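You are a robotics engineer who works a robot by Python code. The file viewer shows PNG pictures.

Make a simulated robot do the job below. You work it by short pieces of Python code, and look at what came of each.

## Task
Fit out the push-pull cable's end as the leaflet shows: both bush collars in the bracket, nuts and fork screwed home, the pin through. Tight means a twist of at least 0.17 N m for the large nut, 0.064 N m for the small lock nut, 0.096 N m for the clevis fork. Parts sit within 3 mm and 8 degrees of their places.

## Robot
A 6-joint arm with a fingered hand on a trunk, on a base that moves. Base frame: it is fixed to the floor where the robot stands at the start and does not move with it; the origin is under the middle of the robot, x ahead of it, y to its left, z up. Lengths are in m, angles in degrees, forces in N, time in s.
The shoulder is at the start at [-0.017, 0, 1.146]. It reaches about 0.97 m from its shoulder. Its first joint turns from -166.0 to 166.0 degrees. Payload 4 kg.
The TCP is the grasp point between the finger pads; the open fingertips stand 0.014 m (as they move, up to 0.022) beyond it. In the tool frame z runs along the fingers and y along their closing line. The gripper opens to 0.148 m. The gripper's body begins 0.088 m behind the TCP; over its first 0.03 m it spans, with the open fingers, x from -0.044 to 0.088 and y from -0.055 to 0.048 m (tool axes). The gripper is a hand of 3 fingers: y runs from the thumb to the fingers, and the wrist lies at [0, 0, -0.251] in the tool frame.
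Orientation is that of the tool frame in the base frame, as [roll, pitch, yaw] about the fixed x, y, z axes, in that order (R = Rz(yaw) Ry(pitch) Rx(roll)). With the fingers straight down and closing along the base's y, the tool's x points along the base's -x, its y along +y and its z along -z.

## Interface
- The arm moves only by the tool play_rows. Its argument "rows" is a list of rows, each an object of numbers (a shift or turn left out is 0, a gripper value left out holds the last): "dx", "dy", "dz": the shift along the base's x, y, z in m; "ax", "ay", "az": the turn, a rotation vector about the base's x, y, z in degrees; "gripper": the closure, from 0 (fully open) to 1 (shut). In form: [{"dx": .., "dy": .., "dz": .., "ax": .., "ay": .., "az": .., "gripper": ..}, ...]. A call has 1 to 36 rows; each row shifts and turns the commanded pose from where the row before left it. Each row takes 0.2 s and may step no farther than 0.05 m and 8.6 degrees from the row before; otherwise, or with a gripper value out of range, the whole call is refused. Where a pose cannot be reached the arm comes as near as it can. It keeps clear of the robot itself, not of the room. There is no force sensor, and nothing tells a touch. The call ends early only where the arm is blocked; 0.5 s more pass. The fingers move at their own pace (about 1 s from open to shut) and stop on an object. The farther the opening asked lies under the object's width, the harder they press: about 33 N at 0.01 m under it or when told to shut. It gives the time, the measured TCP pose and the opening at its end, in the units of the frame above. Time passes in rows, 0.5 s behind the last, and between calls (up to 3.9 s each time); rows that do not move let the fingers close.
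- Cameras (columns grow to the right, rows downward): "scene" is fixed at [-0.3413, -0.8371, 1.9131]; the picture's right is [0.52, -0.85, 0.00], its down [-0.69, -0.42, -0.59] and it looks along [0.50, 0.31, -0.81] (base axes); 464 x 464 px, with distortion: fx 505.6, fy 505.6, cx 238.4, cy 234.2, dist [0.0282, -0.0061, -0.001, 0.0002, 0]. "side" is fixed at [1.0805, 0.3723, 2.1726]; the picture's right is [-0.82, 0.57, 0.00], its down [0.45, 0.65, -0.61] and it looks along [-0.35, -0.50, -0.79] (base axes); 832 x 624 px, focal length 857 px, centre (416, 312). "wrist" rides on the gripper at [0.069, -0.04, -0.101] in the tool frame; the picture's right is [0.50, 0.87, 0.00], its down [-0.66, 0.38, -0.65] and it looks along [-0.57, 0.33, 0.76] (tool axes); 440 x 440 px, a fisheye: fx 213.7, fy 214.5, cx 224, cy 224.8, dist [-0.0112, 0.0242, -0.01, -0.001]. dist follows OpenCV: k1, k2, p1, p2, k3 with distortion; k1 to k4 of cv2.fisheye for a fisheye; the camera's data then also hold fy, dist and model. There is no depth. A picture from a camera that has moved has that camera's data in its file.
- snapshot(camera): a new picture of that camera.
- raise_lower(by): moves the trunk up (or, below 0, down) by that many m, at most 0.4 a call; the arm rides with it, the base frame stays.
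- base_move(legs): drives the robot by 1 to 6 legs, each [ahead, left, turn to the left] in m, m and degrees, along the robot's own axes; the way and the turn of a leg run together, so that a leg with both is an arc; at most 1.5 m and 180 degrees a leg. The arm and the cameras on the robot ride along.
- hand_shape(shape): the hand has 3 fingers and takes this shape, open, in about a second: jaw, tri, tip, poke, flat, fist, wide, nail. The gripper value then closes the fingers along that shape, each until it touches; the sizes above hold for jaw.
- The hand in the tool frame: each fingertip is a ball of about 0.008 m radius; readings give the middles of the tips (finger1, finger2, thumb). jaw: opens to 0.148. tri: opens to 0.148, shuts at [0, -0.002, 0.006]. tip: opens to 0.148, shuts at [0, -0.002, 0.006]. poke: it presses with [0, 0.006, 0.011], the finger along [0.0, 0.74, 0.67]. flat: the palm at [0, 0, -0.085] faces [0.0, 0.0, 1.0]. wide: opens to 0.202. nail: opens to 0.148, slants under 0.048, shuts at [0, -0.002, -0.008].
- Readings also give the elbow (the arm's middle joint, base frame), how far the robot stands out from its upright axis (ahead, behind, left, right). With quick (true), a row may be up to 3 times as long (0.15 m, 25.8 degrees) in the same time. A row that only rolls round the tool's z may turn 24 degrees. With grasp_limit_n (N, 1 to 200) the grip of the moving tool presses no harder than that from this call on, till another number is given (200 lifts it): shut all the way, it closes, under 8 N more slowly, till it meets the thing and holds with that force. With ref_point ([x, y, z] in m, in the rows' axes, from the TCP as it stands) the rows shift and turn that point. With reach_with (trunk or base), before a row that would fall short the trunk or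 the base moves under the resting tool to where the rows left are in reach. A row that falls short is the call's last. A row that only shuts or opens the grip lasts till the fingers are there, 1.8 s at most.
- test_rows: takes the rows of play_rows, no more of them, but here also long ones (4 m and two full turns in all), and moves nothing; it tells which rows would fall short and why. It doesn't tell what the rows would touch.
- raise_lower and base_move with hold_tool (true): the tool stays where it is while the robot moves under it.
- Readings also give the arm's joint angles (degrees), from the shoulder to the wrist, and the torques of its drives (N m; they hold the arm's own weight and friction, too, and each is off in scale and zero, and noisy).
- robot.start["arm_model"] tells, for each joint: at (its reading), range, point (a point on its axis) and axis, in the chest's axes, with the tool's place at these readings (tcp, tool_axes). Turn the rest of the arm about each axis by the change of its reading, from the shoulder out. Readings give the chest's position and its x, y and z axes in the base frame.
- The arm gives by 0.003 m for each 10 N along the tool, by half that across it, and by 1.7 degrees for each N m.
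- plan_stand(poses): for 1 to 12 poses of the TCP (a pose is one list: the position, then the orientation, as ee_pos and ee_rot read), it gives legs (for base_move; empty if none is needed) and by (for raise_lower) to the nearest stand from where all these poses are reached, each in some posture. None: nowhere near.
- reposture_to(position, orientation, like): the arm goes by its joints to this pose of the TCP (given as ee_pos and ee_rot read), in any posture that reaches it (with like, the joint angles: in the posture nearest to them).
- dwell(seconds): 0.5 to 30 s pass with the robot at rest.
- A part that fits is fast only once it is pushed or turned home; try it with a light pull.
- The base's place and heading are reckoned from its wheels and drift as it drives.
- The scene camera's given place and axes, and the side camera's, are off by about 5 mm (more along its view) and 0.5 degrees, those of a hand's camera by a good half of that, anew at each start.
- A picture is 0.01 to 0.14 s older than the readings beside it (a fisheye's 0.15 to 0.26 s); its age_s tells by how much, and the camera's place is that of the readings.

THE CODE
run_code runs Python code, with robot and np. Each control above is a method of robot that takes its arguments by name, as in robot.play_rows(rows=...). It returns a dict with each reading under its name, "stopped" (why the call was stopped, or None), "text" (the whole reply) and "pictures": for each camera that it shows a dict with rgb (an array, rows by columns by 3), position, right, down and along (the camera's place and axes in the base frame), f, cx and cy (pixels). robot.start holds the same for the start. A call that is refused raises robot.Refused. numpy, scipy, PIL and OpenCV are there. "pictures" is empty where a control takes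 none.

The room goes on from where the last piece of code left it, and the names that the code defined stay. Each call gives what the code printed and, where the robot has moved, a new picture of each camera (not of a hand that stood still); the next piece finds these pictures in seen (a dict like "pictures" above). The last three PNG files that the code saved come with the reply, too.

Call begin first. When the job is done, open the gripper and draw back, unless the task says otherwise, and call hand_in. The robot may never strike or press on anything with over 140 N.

Request:
begin()

```text
The code runs in /workdir/runs/start0.
time: 0.0
ee_pos: [-0.2789, -0.2013, 1.1199]
ee_rot: [180.0, 0.0, 180.0]
grip_width: 0.1478
shape: jaw
fingertips: [[0.0719, 0.0401, 0.0057], [-0.0707, 0.0405, 0.0061], [0.0004, -0.0817, 0.0062]]
joint angles: [144.6, 1.8, 0.0, 125.2, 4.3, 58.2, 123.0]
joint torques: [0.55, -8.19, 0.11, -6.18, 0.03, 0.0, 0.05]
elbow: [-0.017, -0.0294, 1.5225]
trunk travel left (down, up): [-0.294, 0.023]
robot x, y, heading: [-0.0038, 0.0049, 0.1]
stands out: [0.26, 0.373, 0.348, 0.293]
chest position: [-0.0476, -0.0001, 1.1497]
chest axes: [[0.9941, 0.0, -0.1083], [0.0, 1.0, 0.0], [0.1083, 0.0, 0.9941]]
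at 0 s; pictures: scene, wrist, side
```

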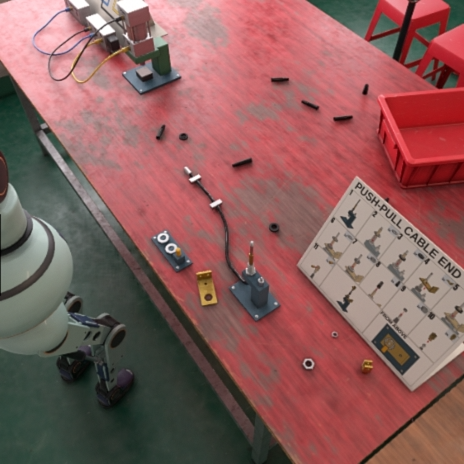

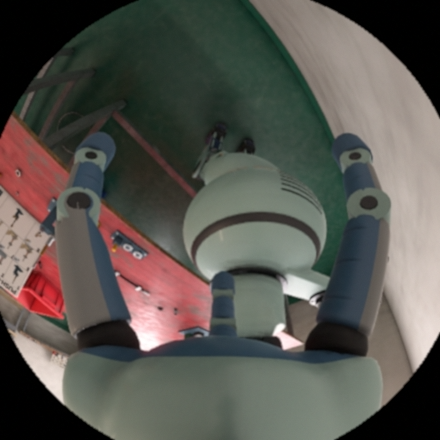

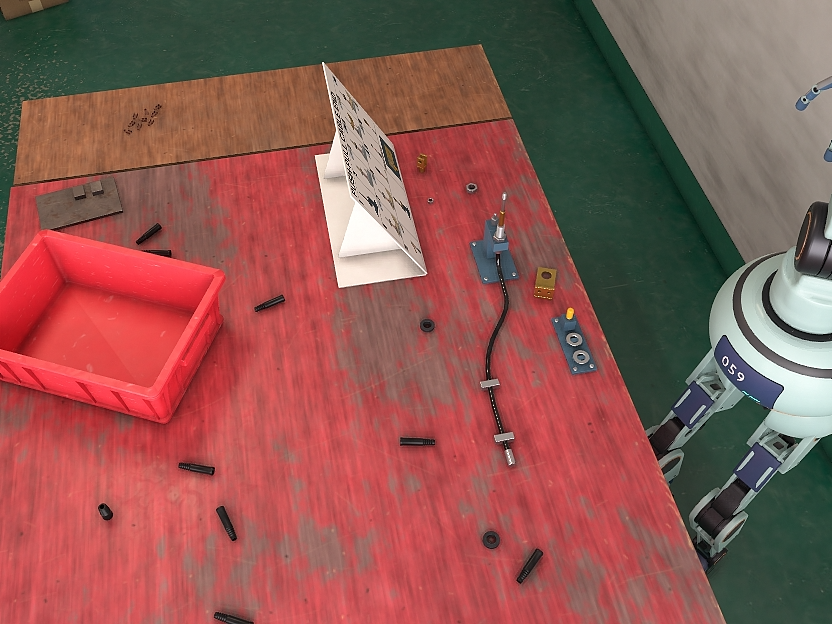

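```python
import numpy as np, cv2
from PIL import Image
S=robot.start
print(S.keys())
for k,v in S.items():
    if k!='pictures': print(k, v if k!='text' else '')
for c,p in S['pictures'].items():
    print(c,{k:(v if k!='rgb' else v.shape) for k,v in p.items()})
def crop(p,box,s,name):
    im=p['rgb'] if isinstance(p,dict) else p
    x0,y0,x1,y1=box
    Image.fromarray(im[y0:y1,x0:x1]).resize((int((x1-x0)*s),int((y1-y0)*s)),Image.LANCZOS).save(name)
crop(S['pictures']['scene'],(290,170,464,400),5,'a.png')
crop(S['pictures']['scene'],(140,200,400,400),4,'b.png')
crop(S['pictures']['side'],(400,130,620,400),4,'c.png')
```

```text
dict_keys(['stopped', 'text', 'time', 'ee_pos', 'ee_rot', 'grip_width', 'shape', 'fingertips', 'joint angles', 'joint torques', 'elbow', 'trunk travel left (down, up)', 'robot x, y, heading', 'stands out', 'chest position', 'chest axes', 'pictures', 'arm_model'])
stopped None
text 
time 0.0
ee_pos [-0.2789, -0.2013, 1.1199]
ee_rot [180.0, 0.0, 180.0]
grip_width 0.1478
shape jaw
fingertips [[0.0719, 0.0401, 0.0057], [-0.0707, 0.0405, 0.0061], [0.0004, -0.0817, 0.0062]]
joint angles [144.6, 1.8, 0.0, 125.2, 4.3, 58.2, 123.0]
joint torques [0.55, -8.19, 0.11, -6.18, 0.03, 0.0, 0.05]
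elbow [-0.017, -0.0294, 1.5225]
trunk travel left (down, up) [-0.294, 0.023]
robot x, y, heading [-0.0038, 0.0049, 0.1]
stands out [0.26, 0.373, 0.348, 0.293]
chest position [-0.0476, -0.0001, 1.1497]
chest axes [[0.9941, 0.0, -0.1083], [0.0, 1.0, 0.0], [0.1083, 0.0, 0.9941]]
arm_model {'at': [144.61, 1.79, 0.0, 125.2, 4.25, 58.17, 122.98], 'range': [[-164.0, 164.0], [-84.0, 118.0], [0.0, 0.0], [2.0, 147.0], [-164.0, 164.0], [-115.0, 115.0], [-172.0, 172.0]], 'point': [[0.03, 0.0, -0.1675], [0.03, 0.0, 0.0], [0.0271, -0.002, 0.1123], [-0.0105, -0.0288, 0.373], [-0.1012, -0.0932, 0.3368], [-0.2542, -0.2019, 0.1954], [-0.2466, -0.2019, 0.1258]], 'axis': [[0.0, 0.0, -1.0], [0.5791, -0.8152, 0.0], [0.0, 0.0, 0.0], [0.5791, -0.8152, 0.0], [-0.6511, -0.4625, -0.6017], [0.5411, -0.8388, 0.0592], [0.1088, 0.0, -0.9941]], 'slides': [False, False, False, False, False, False, False], 'tcp': [-0.2269, -0.2019, -0.0538], 'tool_axes': [[-0.9941, 0.0, -0.1088], [0.0, 1.0, 0.0], [0.1088, 0.0, -0.9941]]}
scene {'position': array([-0.3413, -0.8371,  1.9131]), 'right': array([ 0.5248, -0.8513,  0.    ]), 'down': array([-0.6853, -0.4225, -0.5932]), 'along': array([ 0.5049,  0.3113, -0.8051]), 'f': 505.6, 'cx': 238.4, 'cy': 234.2, 'fy': 505.6, 'dist': array([ 0.0282, -0.0061, -0.001 ,  0.0002,  0.    ]), 'model': 'radial', 'age_s': 0.033, 'rgb': (464, 464, 3)}
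wrist {'position': array([-0.3473, -0.2413,  1.2227]), 'right': array([-0.4997,  0.8662,  0.    ]), 'down': array([0.6559, 0.3783, 0.6532]), 'along': array([ 0.5658,  0.3265, -0.7572]), 'f': 213.7, 'cx': 224.0, 'cy': 224.8, 'fy': 214.5, 'dist': array([-0.0112,  0.0242, -0.01  , -0.001 ]), 'model': 'fisheye', 'age_s': 0.193, 'rgb': (440, 440, 3)}
side {'position': array([1.0805, 0.3723, 2.1726]), 'right': array([-0.8195,  0.5731,  0.    ]), 'down': array([ 0.4549,  0.6504, -0.6083]), 'along': array([-0.3486, -0.4985, -0.7937]), 'f': 857.2, 'cx': 416.0, 'cy': 312.0, 'age_s': 0.018, 'rgb': (624, 832, 3)}
at 0 s; pictures: a.png, b.png, c.png
```

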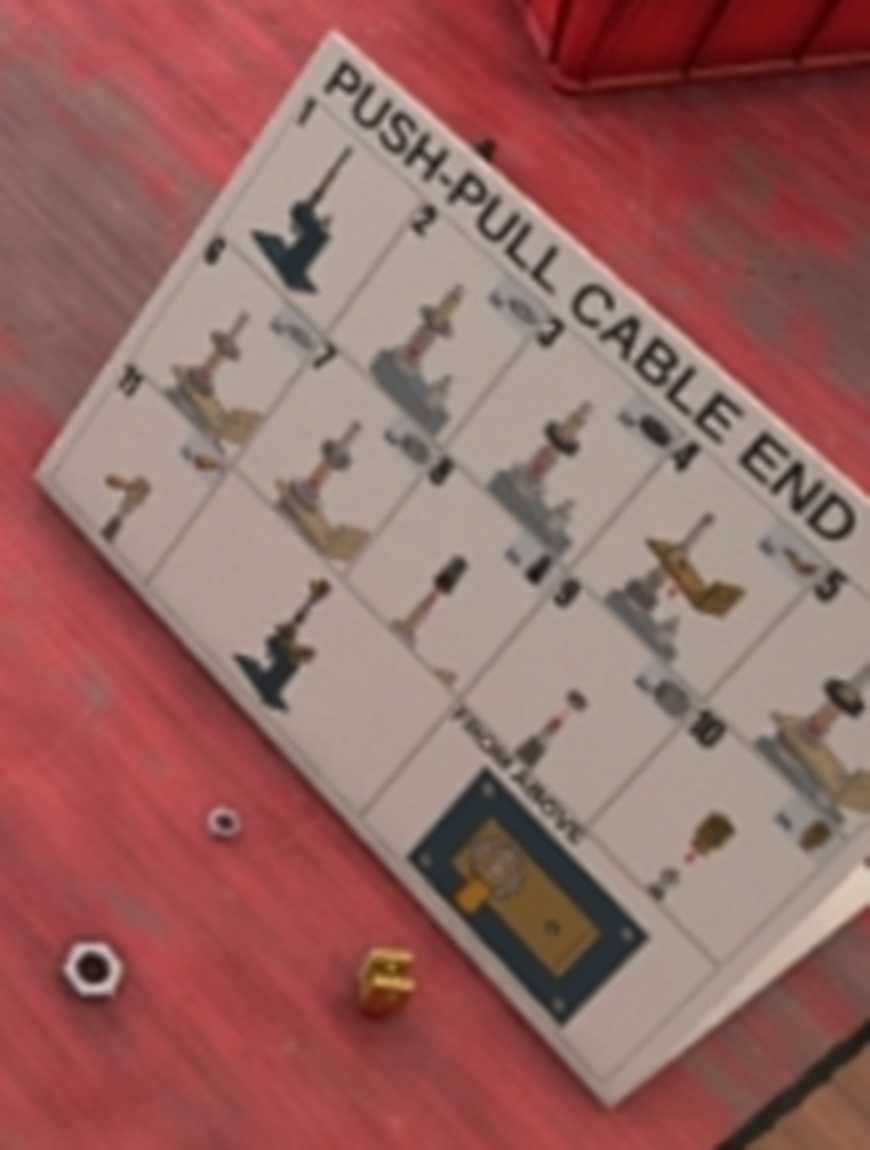

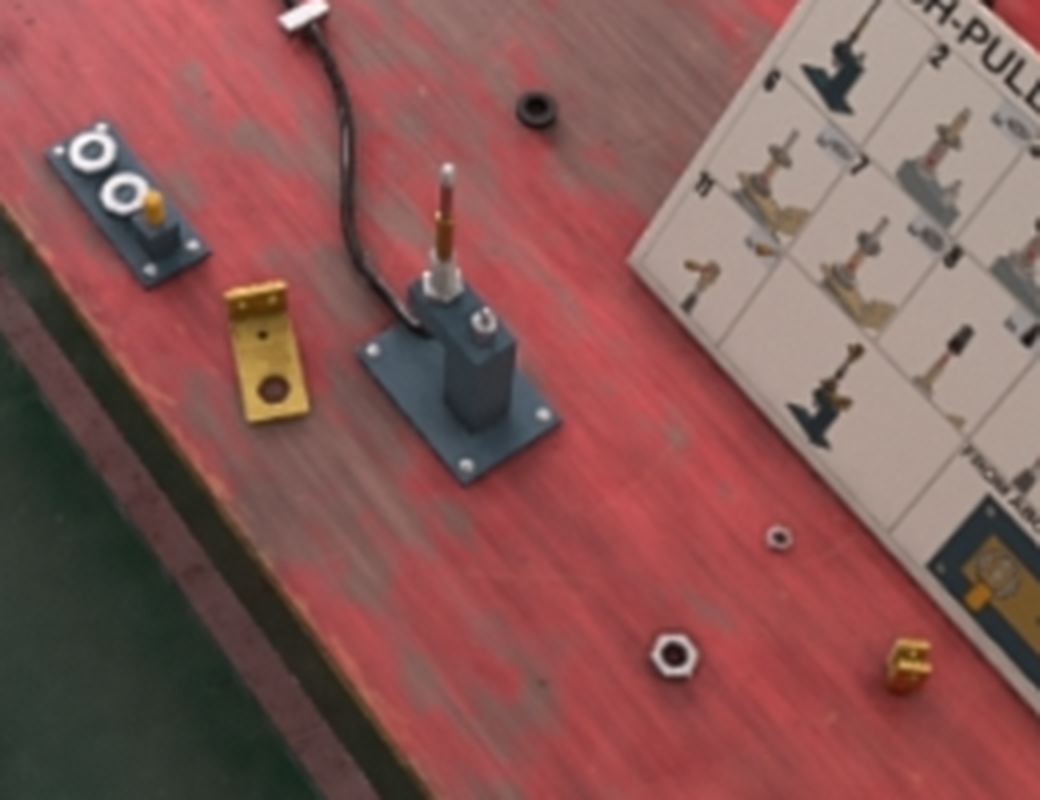

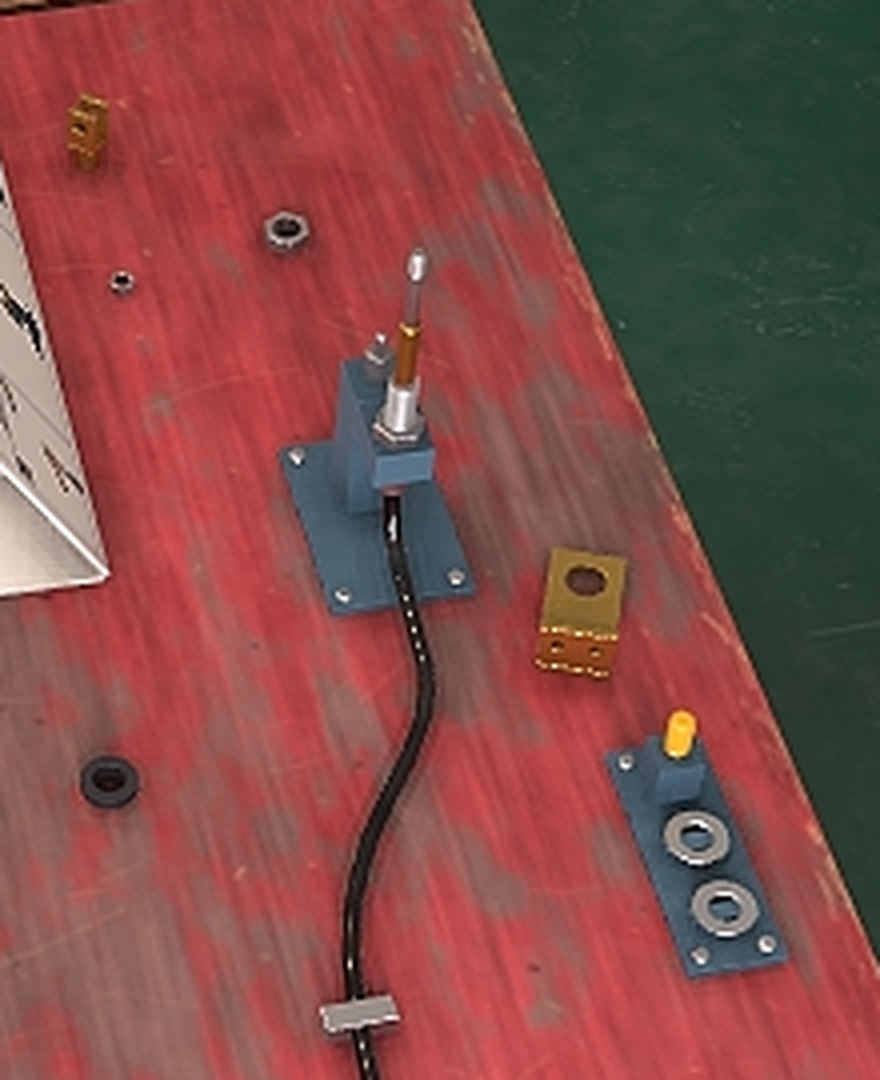

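```python
import time
from scipy.spatial.transform import Rotation as Rot
np.set_printoptions(precision=4,suppress=True,linewidth=160)
def camR(p):
    R=np.array([p['right'],p['down'],p['along']],float)
    u,s,vt=np.linalg.svd(R); return u@vt
def Kmat(p): return np.array([[p['f'],0,p['cx']],[0,p.get('fy',p['f']),p['cy']],[0,0,1.]])
def ray(p,uv):
    uv=np.array(uv,float).reshape(-1,1,2)
    m=p.get('model')
    if m=='fisheye':
        x=(uv[:,0,0]-p['cx'])/p['f']; y=(uv[:,0,1]-p['cy'])/p['fy']
        td=np.hypot(x,y); th=td.copy(); k=p['dist']
        for i in range(20):
            th=td/(1+k[0]*th**2+k[1]*th**4+k[2]*th**6+k[3]*th**8)
        s=np.sin(th)/np.maximum(td,1e-12)
        d=np.c_[x*s,y*s,np.cos(th)]
    else:
        n=cv2.undistortPoints(uv,Kmat(p),np.array(p.get('dist',np.zeros(5)),float)).reshape(-1,2)
        d=np.c_[n,np.ones(len(n))]
    d=d@camR(p); d/=np.linalg.norm(d,axis=1)[:,None]
    return d[0] if len(d)==1 else d
def proj(p,X):
    X=np.array(X,float); one=X.ndim==1; X=X.reshape(-1,3)
    c=(X-p['position'])@camR(p).T
    if p.get('model')=='fisheye':
        r=np.hypot(c[:,0],c[:,1]); th=np.arctan2(r,c[:,2]); k=p['dist']
        td=th*(1+k[0]*th**2+k[1]*th**4+k[2]*th**6+k[3]*th**8)
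        s=td/np.maximum(r,1e-12)
        uv=np.c_[c[:,0]*s*p['f']+p['cx'],c[:,1]*s*p['fy']+p['cy']]
    else:
        uv=cv2.projectPoints(c,np.zeros(3),np.zeros(3),Kmat(p),np.array(p.get('dist',np.zeros(5)),float))[0].reshape(-1,2)
    return uv[0] if one else uv
def tri(obs):
    A=np.zeros((3,3));b=np.zeros(3)
    for p,uv in obs:
        d=ray(p,uv);M=np.eye(3)-np.outer(d,d);A+=M;b+=M@p['position']
    X=np.linalg.solve(A,b)
    return X,[np.round(proj(p,X)-uv,1).tolist() for p,uv in obs]
def onz(p,uv,z):
    d=ray(p,uv); return p['position']+d*(z-p['position'][2])/d[2]
sc=S['pictures']['scene'];sd=S['pictures']['side']
def b(x,y): return (140+x/4-.5,200+y/4-.5)
def c(x,y): return (400+x/4-.5,130+y/4-.5)
pts={'rodtip':(b(447,168),c(418,255)),'bignut':(b(674,655),c(287,229)),'smallnut':(b(779,538),c(122,282)),'fork':(b(910,655),c(90,110)),
'bush1':(b(536,108),c(109,780)),'w1':(b(92,151),c(725,908)),'w2':(b(125,193),c(696,838)),'pin':(b(154,198),c(682,720)),'brhole':(b(273,389),c(586,580)),
'peg':(b(485,315),c(380,340)),'s1':(b(373,350),c(456,577)),'s2':(b(543,414),c(296,456)),'bush2':((183.5,136.5),(491,539)),'boot1':((242,163),(417,441)),'boot2':((160,132),(529,566)),
'leafBL':((297.5,265),(427,274)),'leafTL':((357,176.5),(354,196))}
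for k,(u,v) in pts.items(): print(k,*tri([(sc,u),(sd,v)]))
```

```text
rodtip [ 0.2448 -0.5148  0.9798] [[1.8, -0.3], [2.0, 0.6]]
bignut [ 0.1443 -0.7358  0.7651] [[1.5, -0.3], [1.5, 0.5]]
smallnut [ 0.2469 -0.7567  0.7631] [[1.7, -0.4], [1.7, 0.7]]
fork [ 0.2017 -0.854   0.7987] [[1.6, -0.3], [1.4, 0.6]]
bush1 [ 0.4593 -0.468   0.7644] [[2.0, -0.4], [2.7, 0.9]]
w1 [ 0.2578 -0.2255  0.7719] [[2.0, -0.2], [2.8, 0.5]]
w2 [ 0.2411 -0.266   0.7716] [[2.0, -0.2], [2.8, 0.5]]
pin [ 0.2252 -0.3057  0.815 ] [[1.7, -0.2], [2.2, 0.4]]
brhole [ 0.1709 -0.4335  0.7615] [[1.8, -0.3], [2.2, 0.5]]
peg [ 0.2281 -0.5538  0.8771] [[1.8, -0.3], [2.0, 0.6]]
s1 [ 0.2285 -0.4737  0.7638] [[1.7, -0.3], [2.1, 0.5]]
s2 [ 0.246  -0.5917  0.7636] [[1.9, -0.4], [2.1, 0.7]]
bush2 [ 0.6324 -0.0315  0.7591] [[2.0, -0.2], [3.7, 0.9]]
boot1 [ 0.6288 -0.2598  0.7619] [[2.0, -0.4], [3.3, 1.0]]
boot2 [0.6085 0.0446 0.7607] [[2.5, -0.2], [4.8, 1.0]]
leafBL [ 0.38   -0.5837  0.7593] [[1.0, -0.2], [1.2, 0.4]]
leafTL [ 0.5124 -0.6437  1.0212] [[0.2, -0.1], [0.2, 0.1]]
at 0 s; pictures: none, as the robot has not moved
```

```python
print(onz(sc,(412,391),0.757), onz(sc,(297.5,265),0.757))
for uv in [(365,89),(280,79),(310,104),(343,118)]: print(uv,onz(sc,uv,0.765))
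def RPY(r): return Rot.from_euler('xyz',r,degrees=True)
def down(yaw): return RPY([180,0,yaw])
class St: pass
st=St(); st.r=S; st.p=np.array(S['ee_pos']); st.R=RPY(S['ee_rot']); st.log=[]
def upd(r,show=False):
    st.r=r
    st.log.append({k:v for k,v in r.items() if k not in('pictures','text')})
    if r.get('stopped'): print('STOPPED:',r['stopped'])
    if show: rep()
    return r
def rep():
    r=st.r
    print('t',r['time'],'pos',r['ee_pos'],'rot',r['ee_rot'],'w',r['grip_width'],'| cmd',st.p,st.R.as_euler('xyz',degrees=True).round(1),'\n  q',r['joint angles'],'tq',r['joint torques'],'tips',r['fingertips'])
def mkrows(p0,R0,p1,R1,step=0.04,astep=8,n=None,rv=None):
    d=np.array(p1,float)-p0
    if rv is None: rv=(R1*R0.inv()).as_rotvec(degrees=True)
    if n is None: n=max(1,int(np.ceil(np.linalg.norm(d)/step-1e-9)),int(np.ceil(np.linalg.norm(rv)/astep-1e-9)))
    return [dict(dx=d[0]/n,dy=d[1]/n,dz=d[2]/n,ax=rv[0]/n,ay=rv[1]/n,az=rv[2]/n) for i in range(n)]
def play(rows,**kw):
    r=None
    for i in range(0,len(rows),36):
        ch=[{k:float(v) for k,v in w.items()} for w in rows[i:i+36]]
        r=robot.play_rows(rows=ch,**kw)
        for w in ch:
            st.p=st.p+np.array([w.get('dx',0),w.get('dy',0),w.get('dz',0)])
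            st.R=Rot.from_rotvec([w.get('ax',0),w.get('ay',0),w.get('az',0)],degrees=True)*st.R
        upd(r)
        if r.get('stopped'):
            print(r['text']); break
    return r
def goto(p=None,R=None,step=0.04,astep=8,test=False,**kw):
    p=st.p if p is None else np.array(p,float)
    R=st.R if R is None else (down(R) if np.isscalar(R) else R)
    rows=mkrows(st.p,st.R,p,R,step,astep)
    if test: return robot.test_rows(rows=[{k:float(v) for k,v in w.items()} for w in rows])['text']
    return play(rows,**kw)
rows=mkrows(st.p,st.R,[-0.1,-0.5,1.14],down(160))+mkrows(np.array([-0.1,-0.5,1.14]),down(160),[0.2,-0.68,1.12],down(126))
print(robot.test_rows(rows=rows)['text'])
```

```text
[ 0.2116 -0.9656  0.757 ] [ 0.3795 -0.5813  0.757 ]
(365, 89) [ 1.1607 -0.44    0.765 ]
(280, 79) [ 1.0532 -0.1547  0.765 ]
(310, 104) [ 0.9863 -0.3103  0.765 ]
(343, 118) [ 0.9798 -0.4382  0.765 ]
would fall short: row 8, 9, 10, 11, 12, 13, 14, 15, 16, 17, 18 (row 8: joint 6 at its end (1 is at the shoulder); short by 0.041 m and 3.0 degrees; no clear posture reaches the last pose from here; it does with the base 0.0 m ahead and -0.1 to the left; it does with the tool turned by [-24.0, -18.0, 0.0] degrees about the base axes; with reach_with the robot looks for a place from which the rows are in reach)
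fingertips at the last pose, as now bent (base frame): [[0.192, -0.599, 1.115], [0.275, -0.714, 1.115], [0.134, -0.729, 1.115]]
at 0 s; pictures: scene, wrist, side
```

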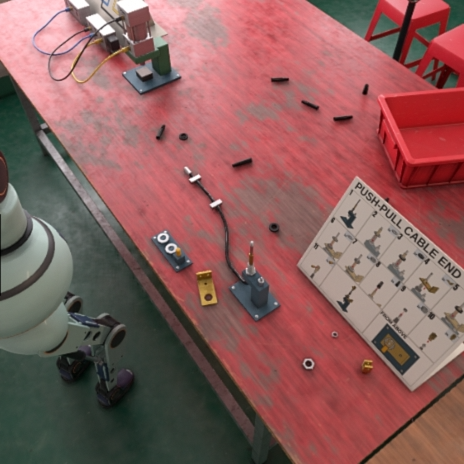

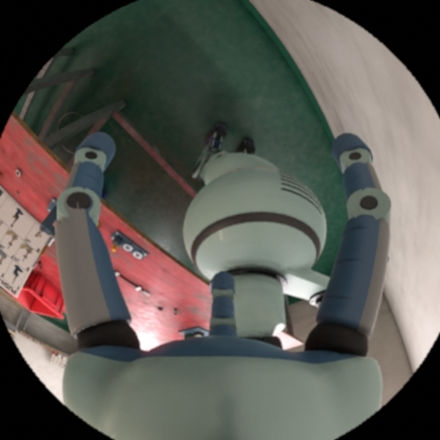

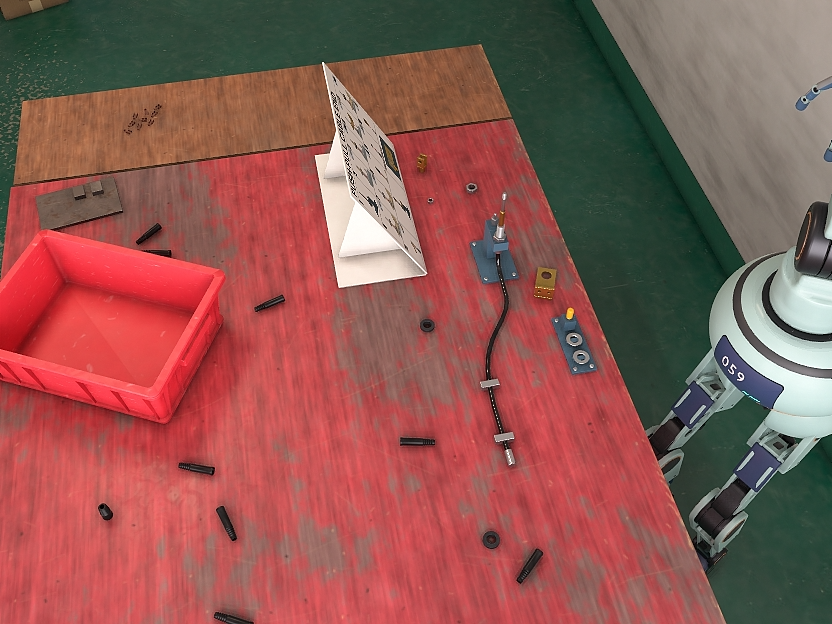

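```python
AM=S['arm_model']
def fk_chest(q):
    R=np.eye(3);t=np.zeros(3);P=[];A=[]
    for i in range(7):
        a=np.array(AM['axis'][i]);p=np.array(AM['point'][i])
        P.append(R@p+t);A.append(R@a)
        if np.linalg.norm(a)<.5: continue
        a=a/np.linalg.norm(a)
        Ri=Rot.from_rotvec(a*(q[i]-AM['at'][i]),degrees=True).as_matrix()
        t=R@(p-Ri@p)+t;R=R@Ri
    return R@np.array(AM['tcp'])+t,R@np.array(AM['tool_axes']).T,P,A
def chest(r=None):
    r=r or st.r
    return np.array(r['chest position']),np.array(r['chest axes']).T
def fk(q,r=None):
    cp,cR=chest(r);p,R,P,A=fk_chest(q)
    return cR@p+cp,cR@R,[cR@x+cp for x in P],[cR@x for x in A]
p,R,P,A=fk(S['joint angles']);print(p,R,np.array(P))
def ik(p,R,q0=None,r=None):
    q=np.array(q0 if q0 is not None else st.r['joint angles'],float)
    Rt=R.as_matrix()
    for it in range(200):
        pp,RR,P,A=fk(q,r)
        e=np.r_[np.array(p)-pp,0.3*Rot.from_matrix(Rt@RR.T).as_rotvec()]
        if np.linalg.norm(e)<1e-5: break
        J=np.array([np.r_[np.cross(A[i],pp-P[i]),0.3*A[i]] for i in range(7)]).T
        dq=J.T@np.linalg.solve(J@J.T+1e-4*np.eye(6),e)
        dq*=min(1,0.2/np.abs(dq).max())
        q+=np.degrees(dq)
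    return q.round(1),round(float(np.linalg.norm(e)),4)
for pt in [(0.2,-0.68,1.12),(0.245,-0.515,1.05),(0.245,-0.515,0.88),(0.2,-0.854,0.79),(0.632,-0.03,0.76),(0.257,-0.225,0.77)]:
    print(pt,ik(pt,down(0),[60,30,0,80,0,60,0]))
for uv in [(513,120),(722,620),(12,186)]: print(onz(sd,uv,0.755))
for uv in [(0,60),(290,462),(310,0),(464,110)]: print(onz(sc,uv,0.755))
ims=[]
for (x,y) in [(105,511),(196,468),(226,523),(417,441),(529,566),(270,302),(491,539),(427,325)]:
    ims.append(cv2.resize(sd['rgb'][y-25:y+25,x-25:x+25],None,fx=6,fy=6,interpolation=cv2.INTER_CUBIC))
im=np.vstack([np.hstack(ims[:4]),np.hstack(ims[4:])])
Image.fromarray((255*(im/255.)**0.6).astype(np.uint8)).save('a.png')
rows=mkrows(st.p,st.R,[-0.1,-0.5,1.14],None,rv=np.array([0,0,140.]))+mkrows(np.array([-0.1,-0.5,1.14]),None,[0.18,-0.68,1.12],None,rv=np.array([0,0,166.]),n=18)
print(len(rows))
print(robot.test_rows(rows=rows)['text'])
```

```text
[-0.2787 -0.2021  1.1207] [[-1.      0.0006  0.0015]
 [ 0.0006  1.     -0.0002]
 [-0.0015 -0.0002 -1.    ]] [[-0.0359 -0.0001  0.9799]
 [-0.0178 -0.0001  1.1465]
 [-0.0085 -0.0021  1.2584]
 [-0.0177 -0.0289  1.5216]
 [-0.1118 -0.0934  1.4954]
 [-0.2791 -0.2021  1.3714]
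 [-0.2791 -0.2021  1.3014]]
(0.2, -0.68, 1.12) (array([ 74.2,  65.2,   0. ,  11.2,   6.1, 100.2,  17.1]), 0.0216)
(0.245, -0.515, 1.05) (array([64.6, 33.8,  0. , 80.7,  6.3, 63. , 22.7]), 0.0)
(0.245, -0.515, 0.88) (array([62.9, 47.6,  0. , 86.1,  8. , 43.7, 21.4]), 0.0)
(0.2, -0.854, 0.79) (array([75. , 89.3,  0. , 13.6,  5.8, 66.2, 13.8]), 0.1349)
(0.632, -0.03, 0.76) (array([ 2.6, 67.4,  0. , 58.9,  0.4, 47.5, 87.2]), 0.0)
(0.257, -0.225, 0.77) (array([ 38.1,  43.8,   0. , 129.5,  65.6,   4.2, -13.5]), 0.0)
[-0.0908 -0.8769  0.755 ]
[0.4115 0.288  0.755 ]
[ 1.0216 -1.3672  0.755 ]
[0.6067 0.802  0.755 ]
[-0.0702 -0.7989  0.755 ]
[1.6027 0.0022 0.755 ]
[ 1.2439 -0.7718  0.755 ]
36
would fall short: row 35, 36 (row 35: the arm is stretched; short by 0.009 m and 4.0 degrees; no clear posture reaches the last pose from here; it does with the base 0.0 m ahead and -0.1 to the left; it does with the tool turned by [-24.0, -18.0, 0.0] degrees about the base axes; with reach_with the robot looks for a place from which the rows are in reach)
fingertips at the last pose, as now bent (base frame): [[0.172, -0.599, 1.115], [0.255, -0.714, 1.115], [0.114, -0.729, 1.115]]
at 0 s; pictures: scene, wrist, side, a.png
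```

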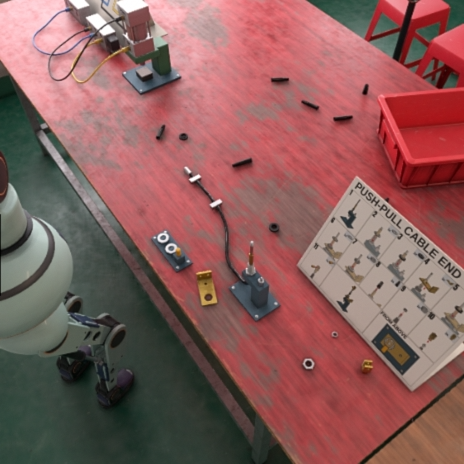

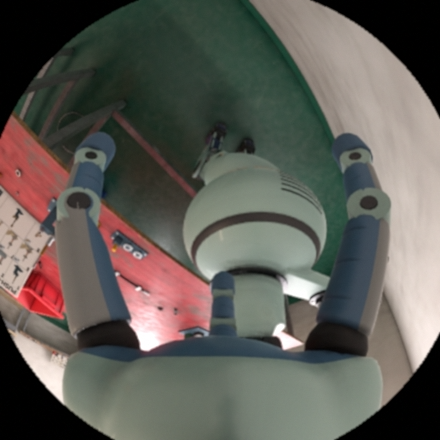

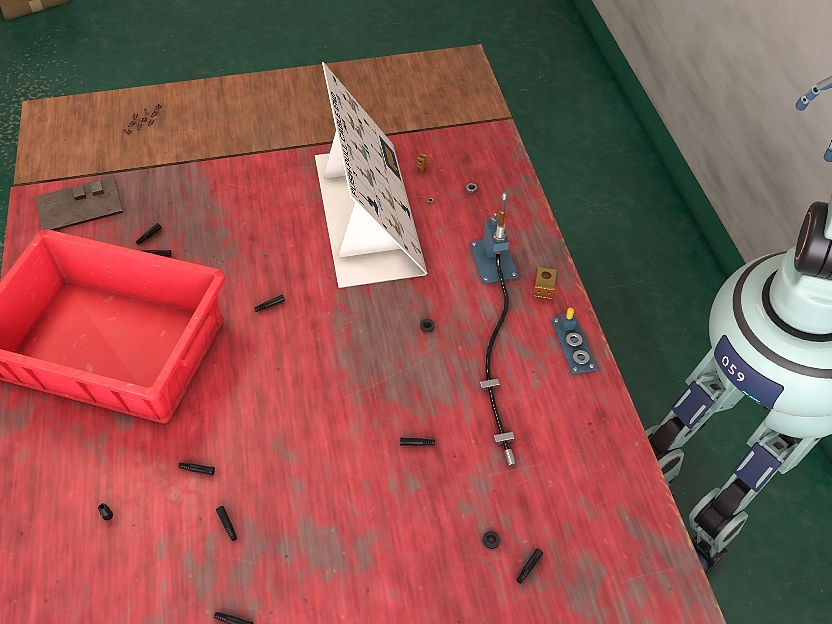

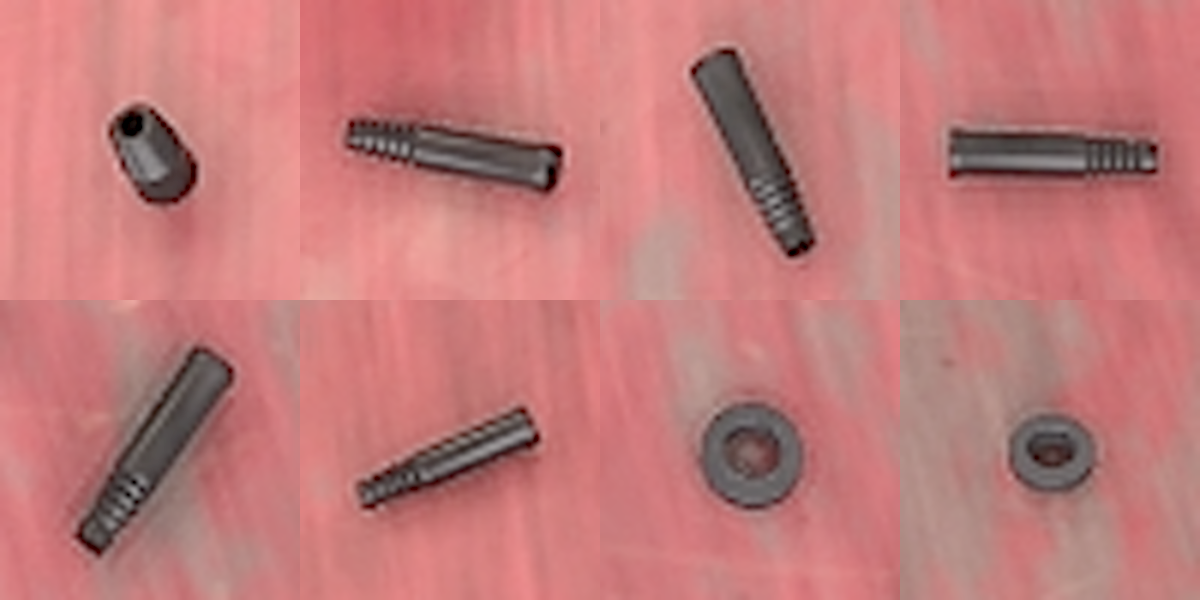

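```python
rows=mkrows(st.p,st.R,[-0.1,-0.48,1.13],None,rv=np.array([0,0,140.]))+mkrows(np.array([-0.1,-0.48,1.13]),None,[0.2,-0.60,1.09],None,rv=np.array([0,0,166.]),n=21)
r=play(rows);rep();print(r['text'])
```

```text
t 8.8 pos [0.1993, -0.6004, 1.0924] rot [-179.9, 0.0, 125.8] w 0.1478 | cmd [ 0.2  -0.6   1.09] [180.   0. 126.] 
  q [72.0, 43.5, 0.0, 57.1, 6.0, 77.6, -109.1] tq [1.99, -23.02, 0.21, -6.41, -0.07, -0.12, -0.02] tips [[0.0719, 0.0401, 0.0057], [-0.0707, 0.0405, 0.0061], [0.0004, -0.0817, 0.0062]]
time: 8.8
ee_pos: [0.1993, -0.6004, 1.0924]
ee_rot: [-179.9, 0.0, 125.8]
grip_width: 0.1478
shape: jaw
fingertips: [[0.0719, 0.0401, 0.0057], [-0.0707, 0.0405, 0.0061], [0.0004, -0.0817, 0.0062]]
joint angles: [72.0, 43.5, 0.0, 57.1, 6.0, 77.6, -109.1]
joint torques: [1.99, -23.02, 0.21, -6.41, -0.07, -0.12, -0.02]
elbow: [0.0965, -0.2711, 1.3785]
joints allow a turn about the tool's z of: [280.0, -60.0]
trunk travel left (down, up): [-0.294, 0.023]
robot x, y, heading: [-0.0038, 0.0049, 0.1]
stands out: [0.286, 0.262, 0.348, 0.661]
chest position: [-0.0476, 0.0, 1.1497]
chest axes: [[0.9941, 0.0, -0.1083], [0.0, 1.0, -0.0001], [0.1083, 0.0001, 0.9941]]
at 9 s; pictures: scene, wrist, side
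```

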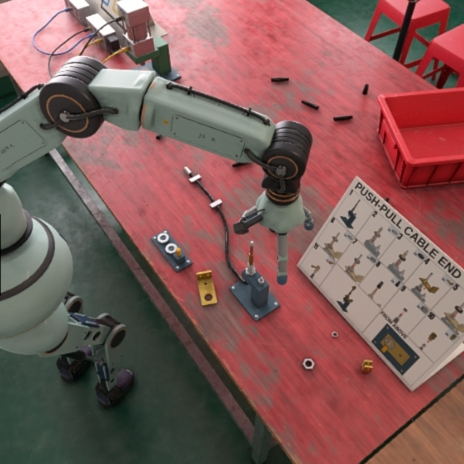

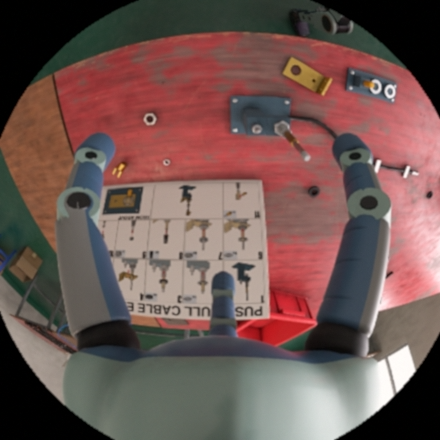

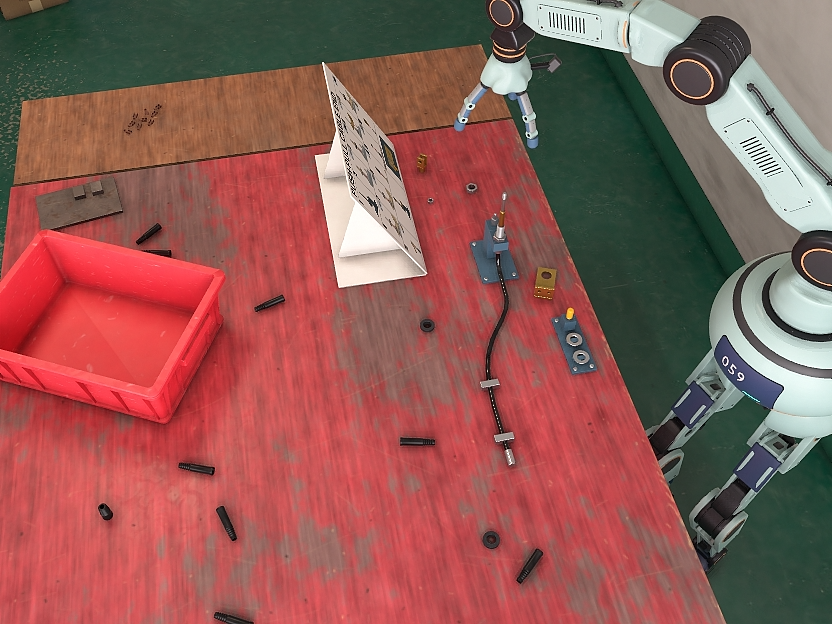

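```python
n_=np.array([0.918,-0.396,0]);u_=np.array([-0.396,-0.918,0])
def nu(p): return np.array([p@n_,p@u_,p[2]]).round(3)
for uv in [(575,0),(660,150),(735,268)]: print('wall',nu(onz(sd,uv,0)))
for uv in [(257,463),(47,155),(105,403),(72,378)]: print('floor',uv,nu(onz(sc,uv,0)))
for uv in [(0,60),(290,462),(310,0),(464,110),(464,372),(365,463)]: print('tab',uv,nu(onz(sc,uv,0.755)))
for uv in [(513,120),(481,44),(22,100),(12,186)]: print('tab',uv,nu(onz(sd,uv,0.755)))
for uv in [(367,40),(398,58),(410,66),(420,75)]: print('stool',uv,nu(onz(sc,uv,0)))
X,e=tri([(sc,(365.3,86)),(sd,(102,507))]);print(X,e,nu(X))
for poses in ([[1.16,-0.44,0.79,180,0,0]],[[0.2,-0.854,0.79,180,0,0],[0.632,-0.03,0.76,180,0,0],[0.245,-0.515,1.06,180,0,0]]):
    r=robot.plan_stand(poses=poses);print(r['text'])
```

```text
wall [-0.532  2.424  0.   ]
wall [-0.537  1.424  0.   ]
wall [-0.567  0.828  0.   ]
floor (257, 463) [0.307 0.605 0.   ]
floor (47, 155) [ 0.296 -1.256  0.   ]
floor (105, 403) [-0.036  0.107  0.   ]
floor (72, 378) [-0.098 -0.054  0.   ]
tab (0, 60) [ 0.239 -0.977  0.755]
tab (290, 462) [0.252 0.761 0.755]
tab (310, 0) [ 1.47  -0.637  0.755]
tab (464, 110) [1.448 0.216 0.755]
tab (464, 372) [0.711 0.84  0.755]
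tab (365, 463) [0.381 0.854 0.755]
tab (513, 120) [0.264 0.841 0.755]
tab (481, 44) [0.265 1.164 0.755]
tab (22, 100) [1.479 1.171 0.755]
tab (12, 186) [1.479 0.851 0.755]
stool (367, 40) [ 2.409 -1.054 -0.   ]
stool (398, 58) [ 2.432 -0.799  0.   ]
stool (410, 66) [ 2.432 -0.698  0.   ]
stool (420, 75) [ 2.416 -0.6    0.   ]
[ 1.1562 -0.4487  0.7898] [[2.9, -1.3], [5.7, 2.8]] [ 1.239 -0.046  0.79 ]
legs: None
by: None
legs: [[0.075, -0.3, 0.0]]
by: 0.0
at 9 s; pictures: scene, wrist, side
```

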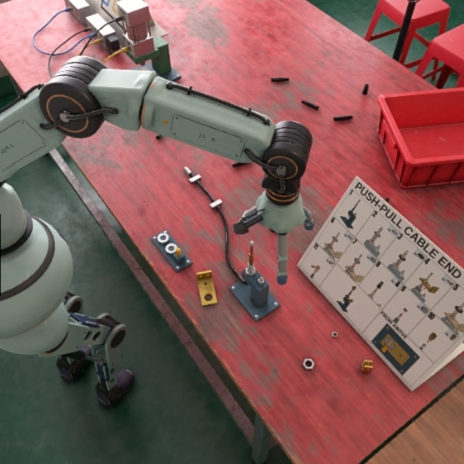

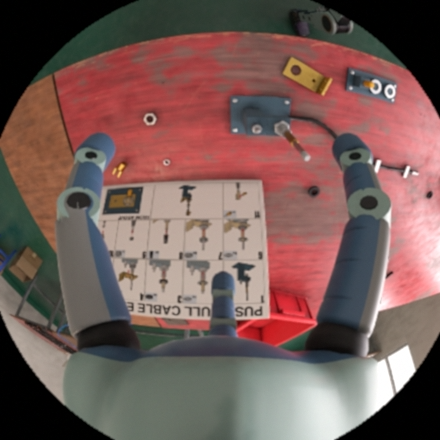

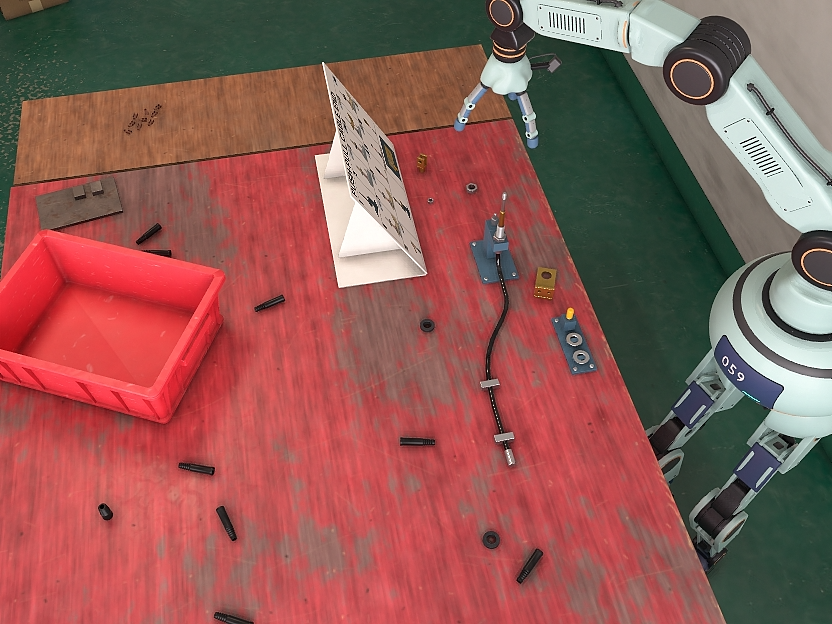

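```python
def sync(r=None):
    r=r or st.r
    st.p=np.array(r['ee_pos'],float);st.R=RPY(r['ee_rot'])
V=[]
def keep(tag=''):
    p=dict(st.r['pictures']['wrist']);p['ee_pos']=np.array(st.r['ee_pos']);p['ee_rot']=np.array(st.r['ee_rot']);p['tag']=tag;p['q']=st.r['joint angles'];V.append(p);return p
print(st.r['pictures'].keys())
r=robot.base_move(legs=[[-0.119,-0.275,0]]);upd(r);sync();print(r['text']);print(r['pictures'].keys())
```

```text
dict_keys([])
time: 11.7
ee_pos: [0.081, -0.8775, 1.0921]
ee_rot: [179.9, -0.1, 125.6]
grip_width: 0.1478
shape: jaw
fingertips: [[0.0719, 0.0401, 0.0057], [-0.0707, 0.0405, 0.0061], [0.0004, -0.0817, 0.0062]]
joint angles: [72.1, 43.6, 0.0, 56.9, 6.0, 77.7, -109.0]
joint torques: [2.0, -23.47, 0.21, -6.35, -0.09, -0.05, 0.02]
elbow: [-0.0206, -0.5463, 1.3792]
trunk travel left (down, up): [-0.294, 0.023]
robot x, y, heading: [-0.1167, -0.2763, -0.3]
stands out: [0.285, 0.262, 0.347, 0.662]
chest position: [-0.164, -0.2759, 1.1497]
chest axes: [[0.9941, -0.003, -0.1082], [0.0031, 1.0, 0.0004], [0.1082, -0.0008, 0.9941]]
dict_keys([])
at 12 s; pictures: scene, wrist, side
```

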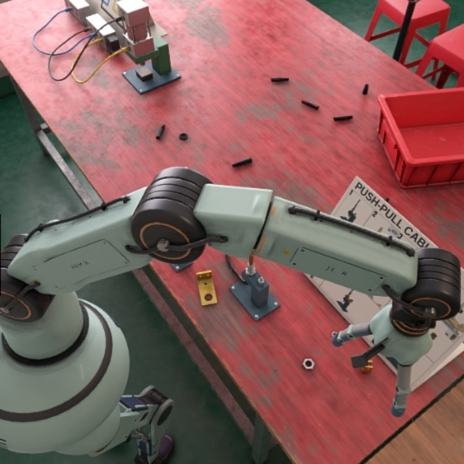

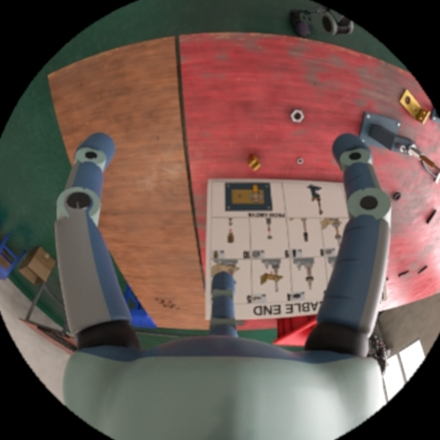

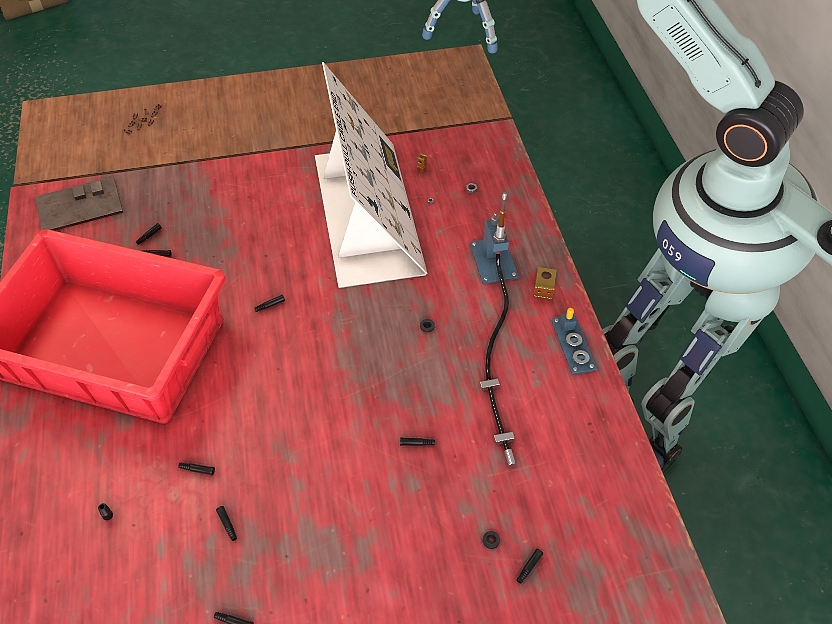

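```python
def look(tag='',cam='wrist'):
    r=robot.snapshot(camera=cam)
    p=dict(r['pictures'][cam])
    src=r if 'ee_pos' in r else st.r
    p['ee_pos']=np.array(src['ee_pos']);p['ee_rot']=np.array(src['ee_rot']);p['tag']=tag;p['q']=src['joint angles'];p['tips']=np.array(src['fingertips']);p['w']=src['grip_width'];p['t']=src['time']
    if cam=='wrist': V.append(p)
    return p
L0=np.array([0.3795,-0.5813,0.757]);e1=np.array([-0.40,-0.9165,0]);e2=np.array([0.4435,-0.1936,0.875]);m_=np.cross(e1,e2)
def rect(p,O,a,b,ar,br,res=0.0004,interp=cv2.INTER_CUBIC):
    A,B=np.meshgrid(np.arange(ar[0],ar[1],res),np.arange(br[1],br[0],-res))
    X=np.array(O)+A[...,None]*np.array(a)+B[...,None]*np.array(b)
    uv=proj(p,X.reshape(-1,3)).reshape(A.shape+(2,)).astype(np.float32)
    return cv2.remap(p['rgb'],uv[...,0],uv[...,1],interp)
def save(im,name): Image.fromarray(im).save(name)
RL=Rot.from_rotvec(e1*55,degrees=True)*down(126)
def LP(a,b,d): return L0+a*e1+b*e2+d*m_
p=look('pre')
print({k:v for k,v in p.items() if k!='rgb'})
save(rect(p,L0,e1,e2,(-0.02,0.44),(-0.02,0.32),0.0005),'a.png')
print(goto(LP(0.3,0.22,0.13),RL,test=True))
r=goto(LP(0.3,0.22,0.13),RL);rep()
p=look('leaf')
save(rect(p,L0,e1,e2,(-0.02,0.44),(-0.02,0.32),0.0005),'b.png')
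```

```text
{'position': array([ 0.0102, -0.8441,  1.195 ]), 'right': array([0.4142, 0.9102, 0.0002]), 'down': array([ 0.6884, -0.3134,  0.6542]), 'along': array([ 0.5955, -0.2708, -0.7564]), 'f': 213.7, 'cx': 224.0, 'cy': 224.8, 'fy': 214.5, 'dist': array([-0.0112,  0.0242, -0.01  , -0.001 ]), 'model': 'fisheye', 'age_s': 0.207, 'ee_pos': array([ 0.081 , -0.8775,  1.0921]), 'ee_rot': array([179.9,  -0.1, 125.6]), 'tag': 'pre', 'q': [72.1, 43.6, 0.0, 56.9, 6.0, 77.7, -109.0], 'tips': array([[ 0.0719,  0.0401,  0.0057],
       [-0.0707,  0.0405,  0.0061],
       [ 0.0004, -0.0817,  0.0062]]), 'w': 0.1478, 't': 11.7}
would fall short: row 7 (row 7: joint 6 at its end (1 is at the shoulder); short by 0.022 m and 7.0 degrees; another posture of the arm reaches the last pose; with reach_with the robot looks for a place from which the rows are in reach)
fingertips at the last pose, as now bent (base frame): [[0.265, -0.78, 0.976], [0.3, -0.874, 1.077], [0.207, -0.909, 0.976]]
t 13.5 pos [0.2368, -0.8567, 1.0231] rot [149.6, 40.3, 114.3] w 0.1478 | cmd [ 0.2528 -0.8533  1.0124] [144.1  44.9 110.7] 
  q [69.2, 38.5, 0.0, 94.3, 84.9, 37.4, -172.3] tq [2.29, -20.65, -0.02, -5.9, 0.54, 0.4, -0.01] tips [[0.0719, 0.0401, 0.0057], [-0.0707, 0.0405, 0.0061], [0.0004, -0.0817, 0.0062]]
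at 14 s; pictures: scene, wrist, side, a.png, b.png
```

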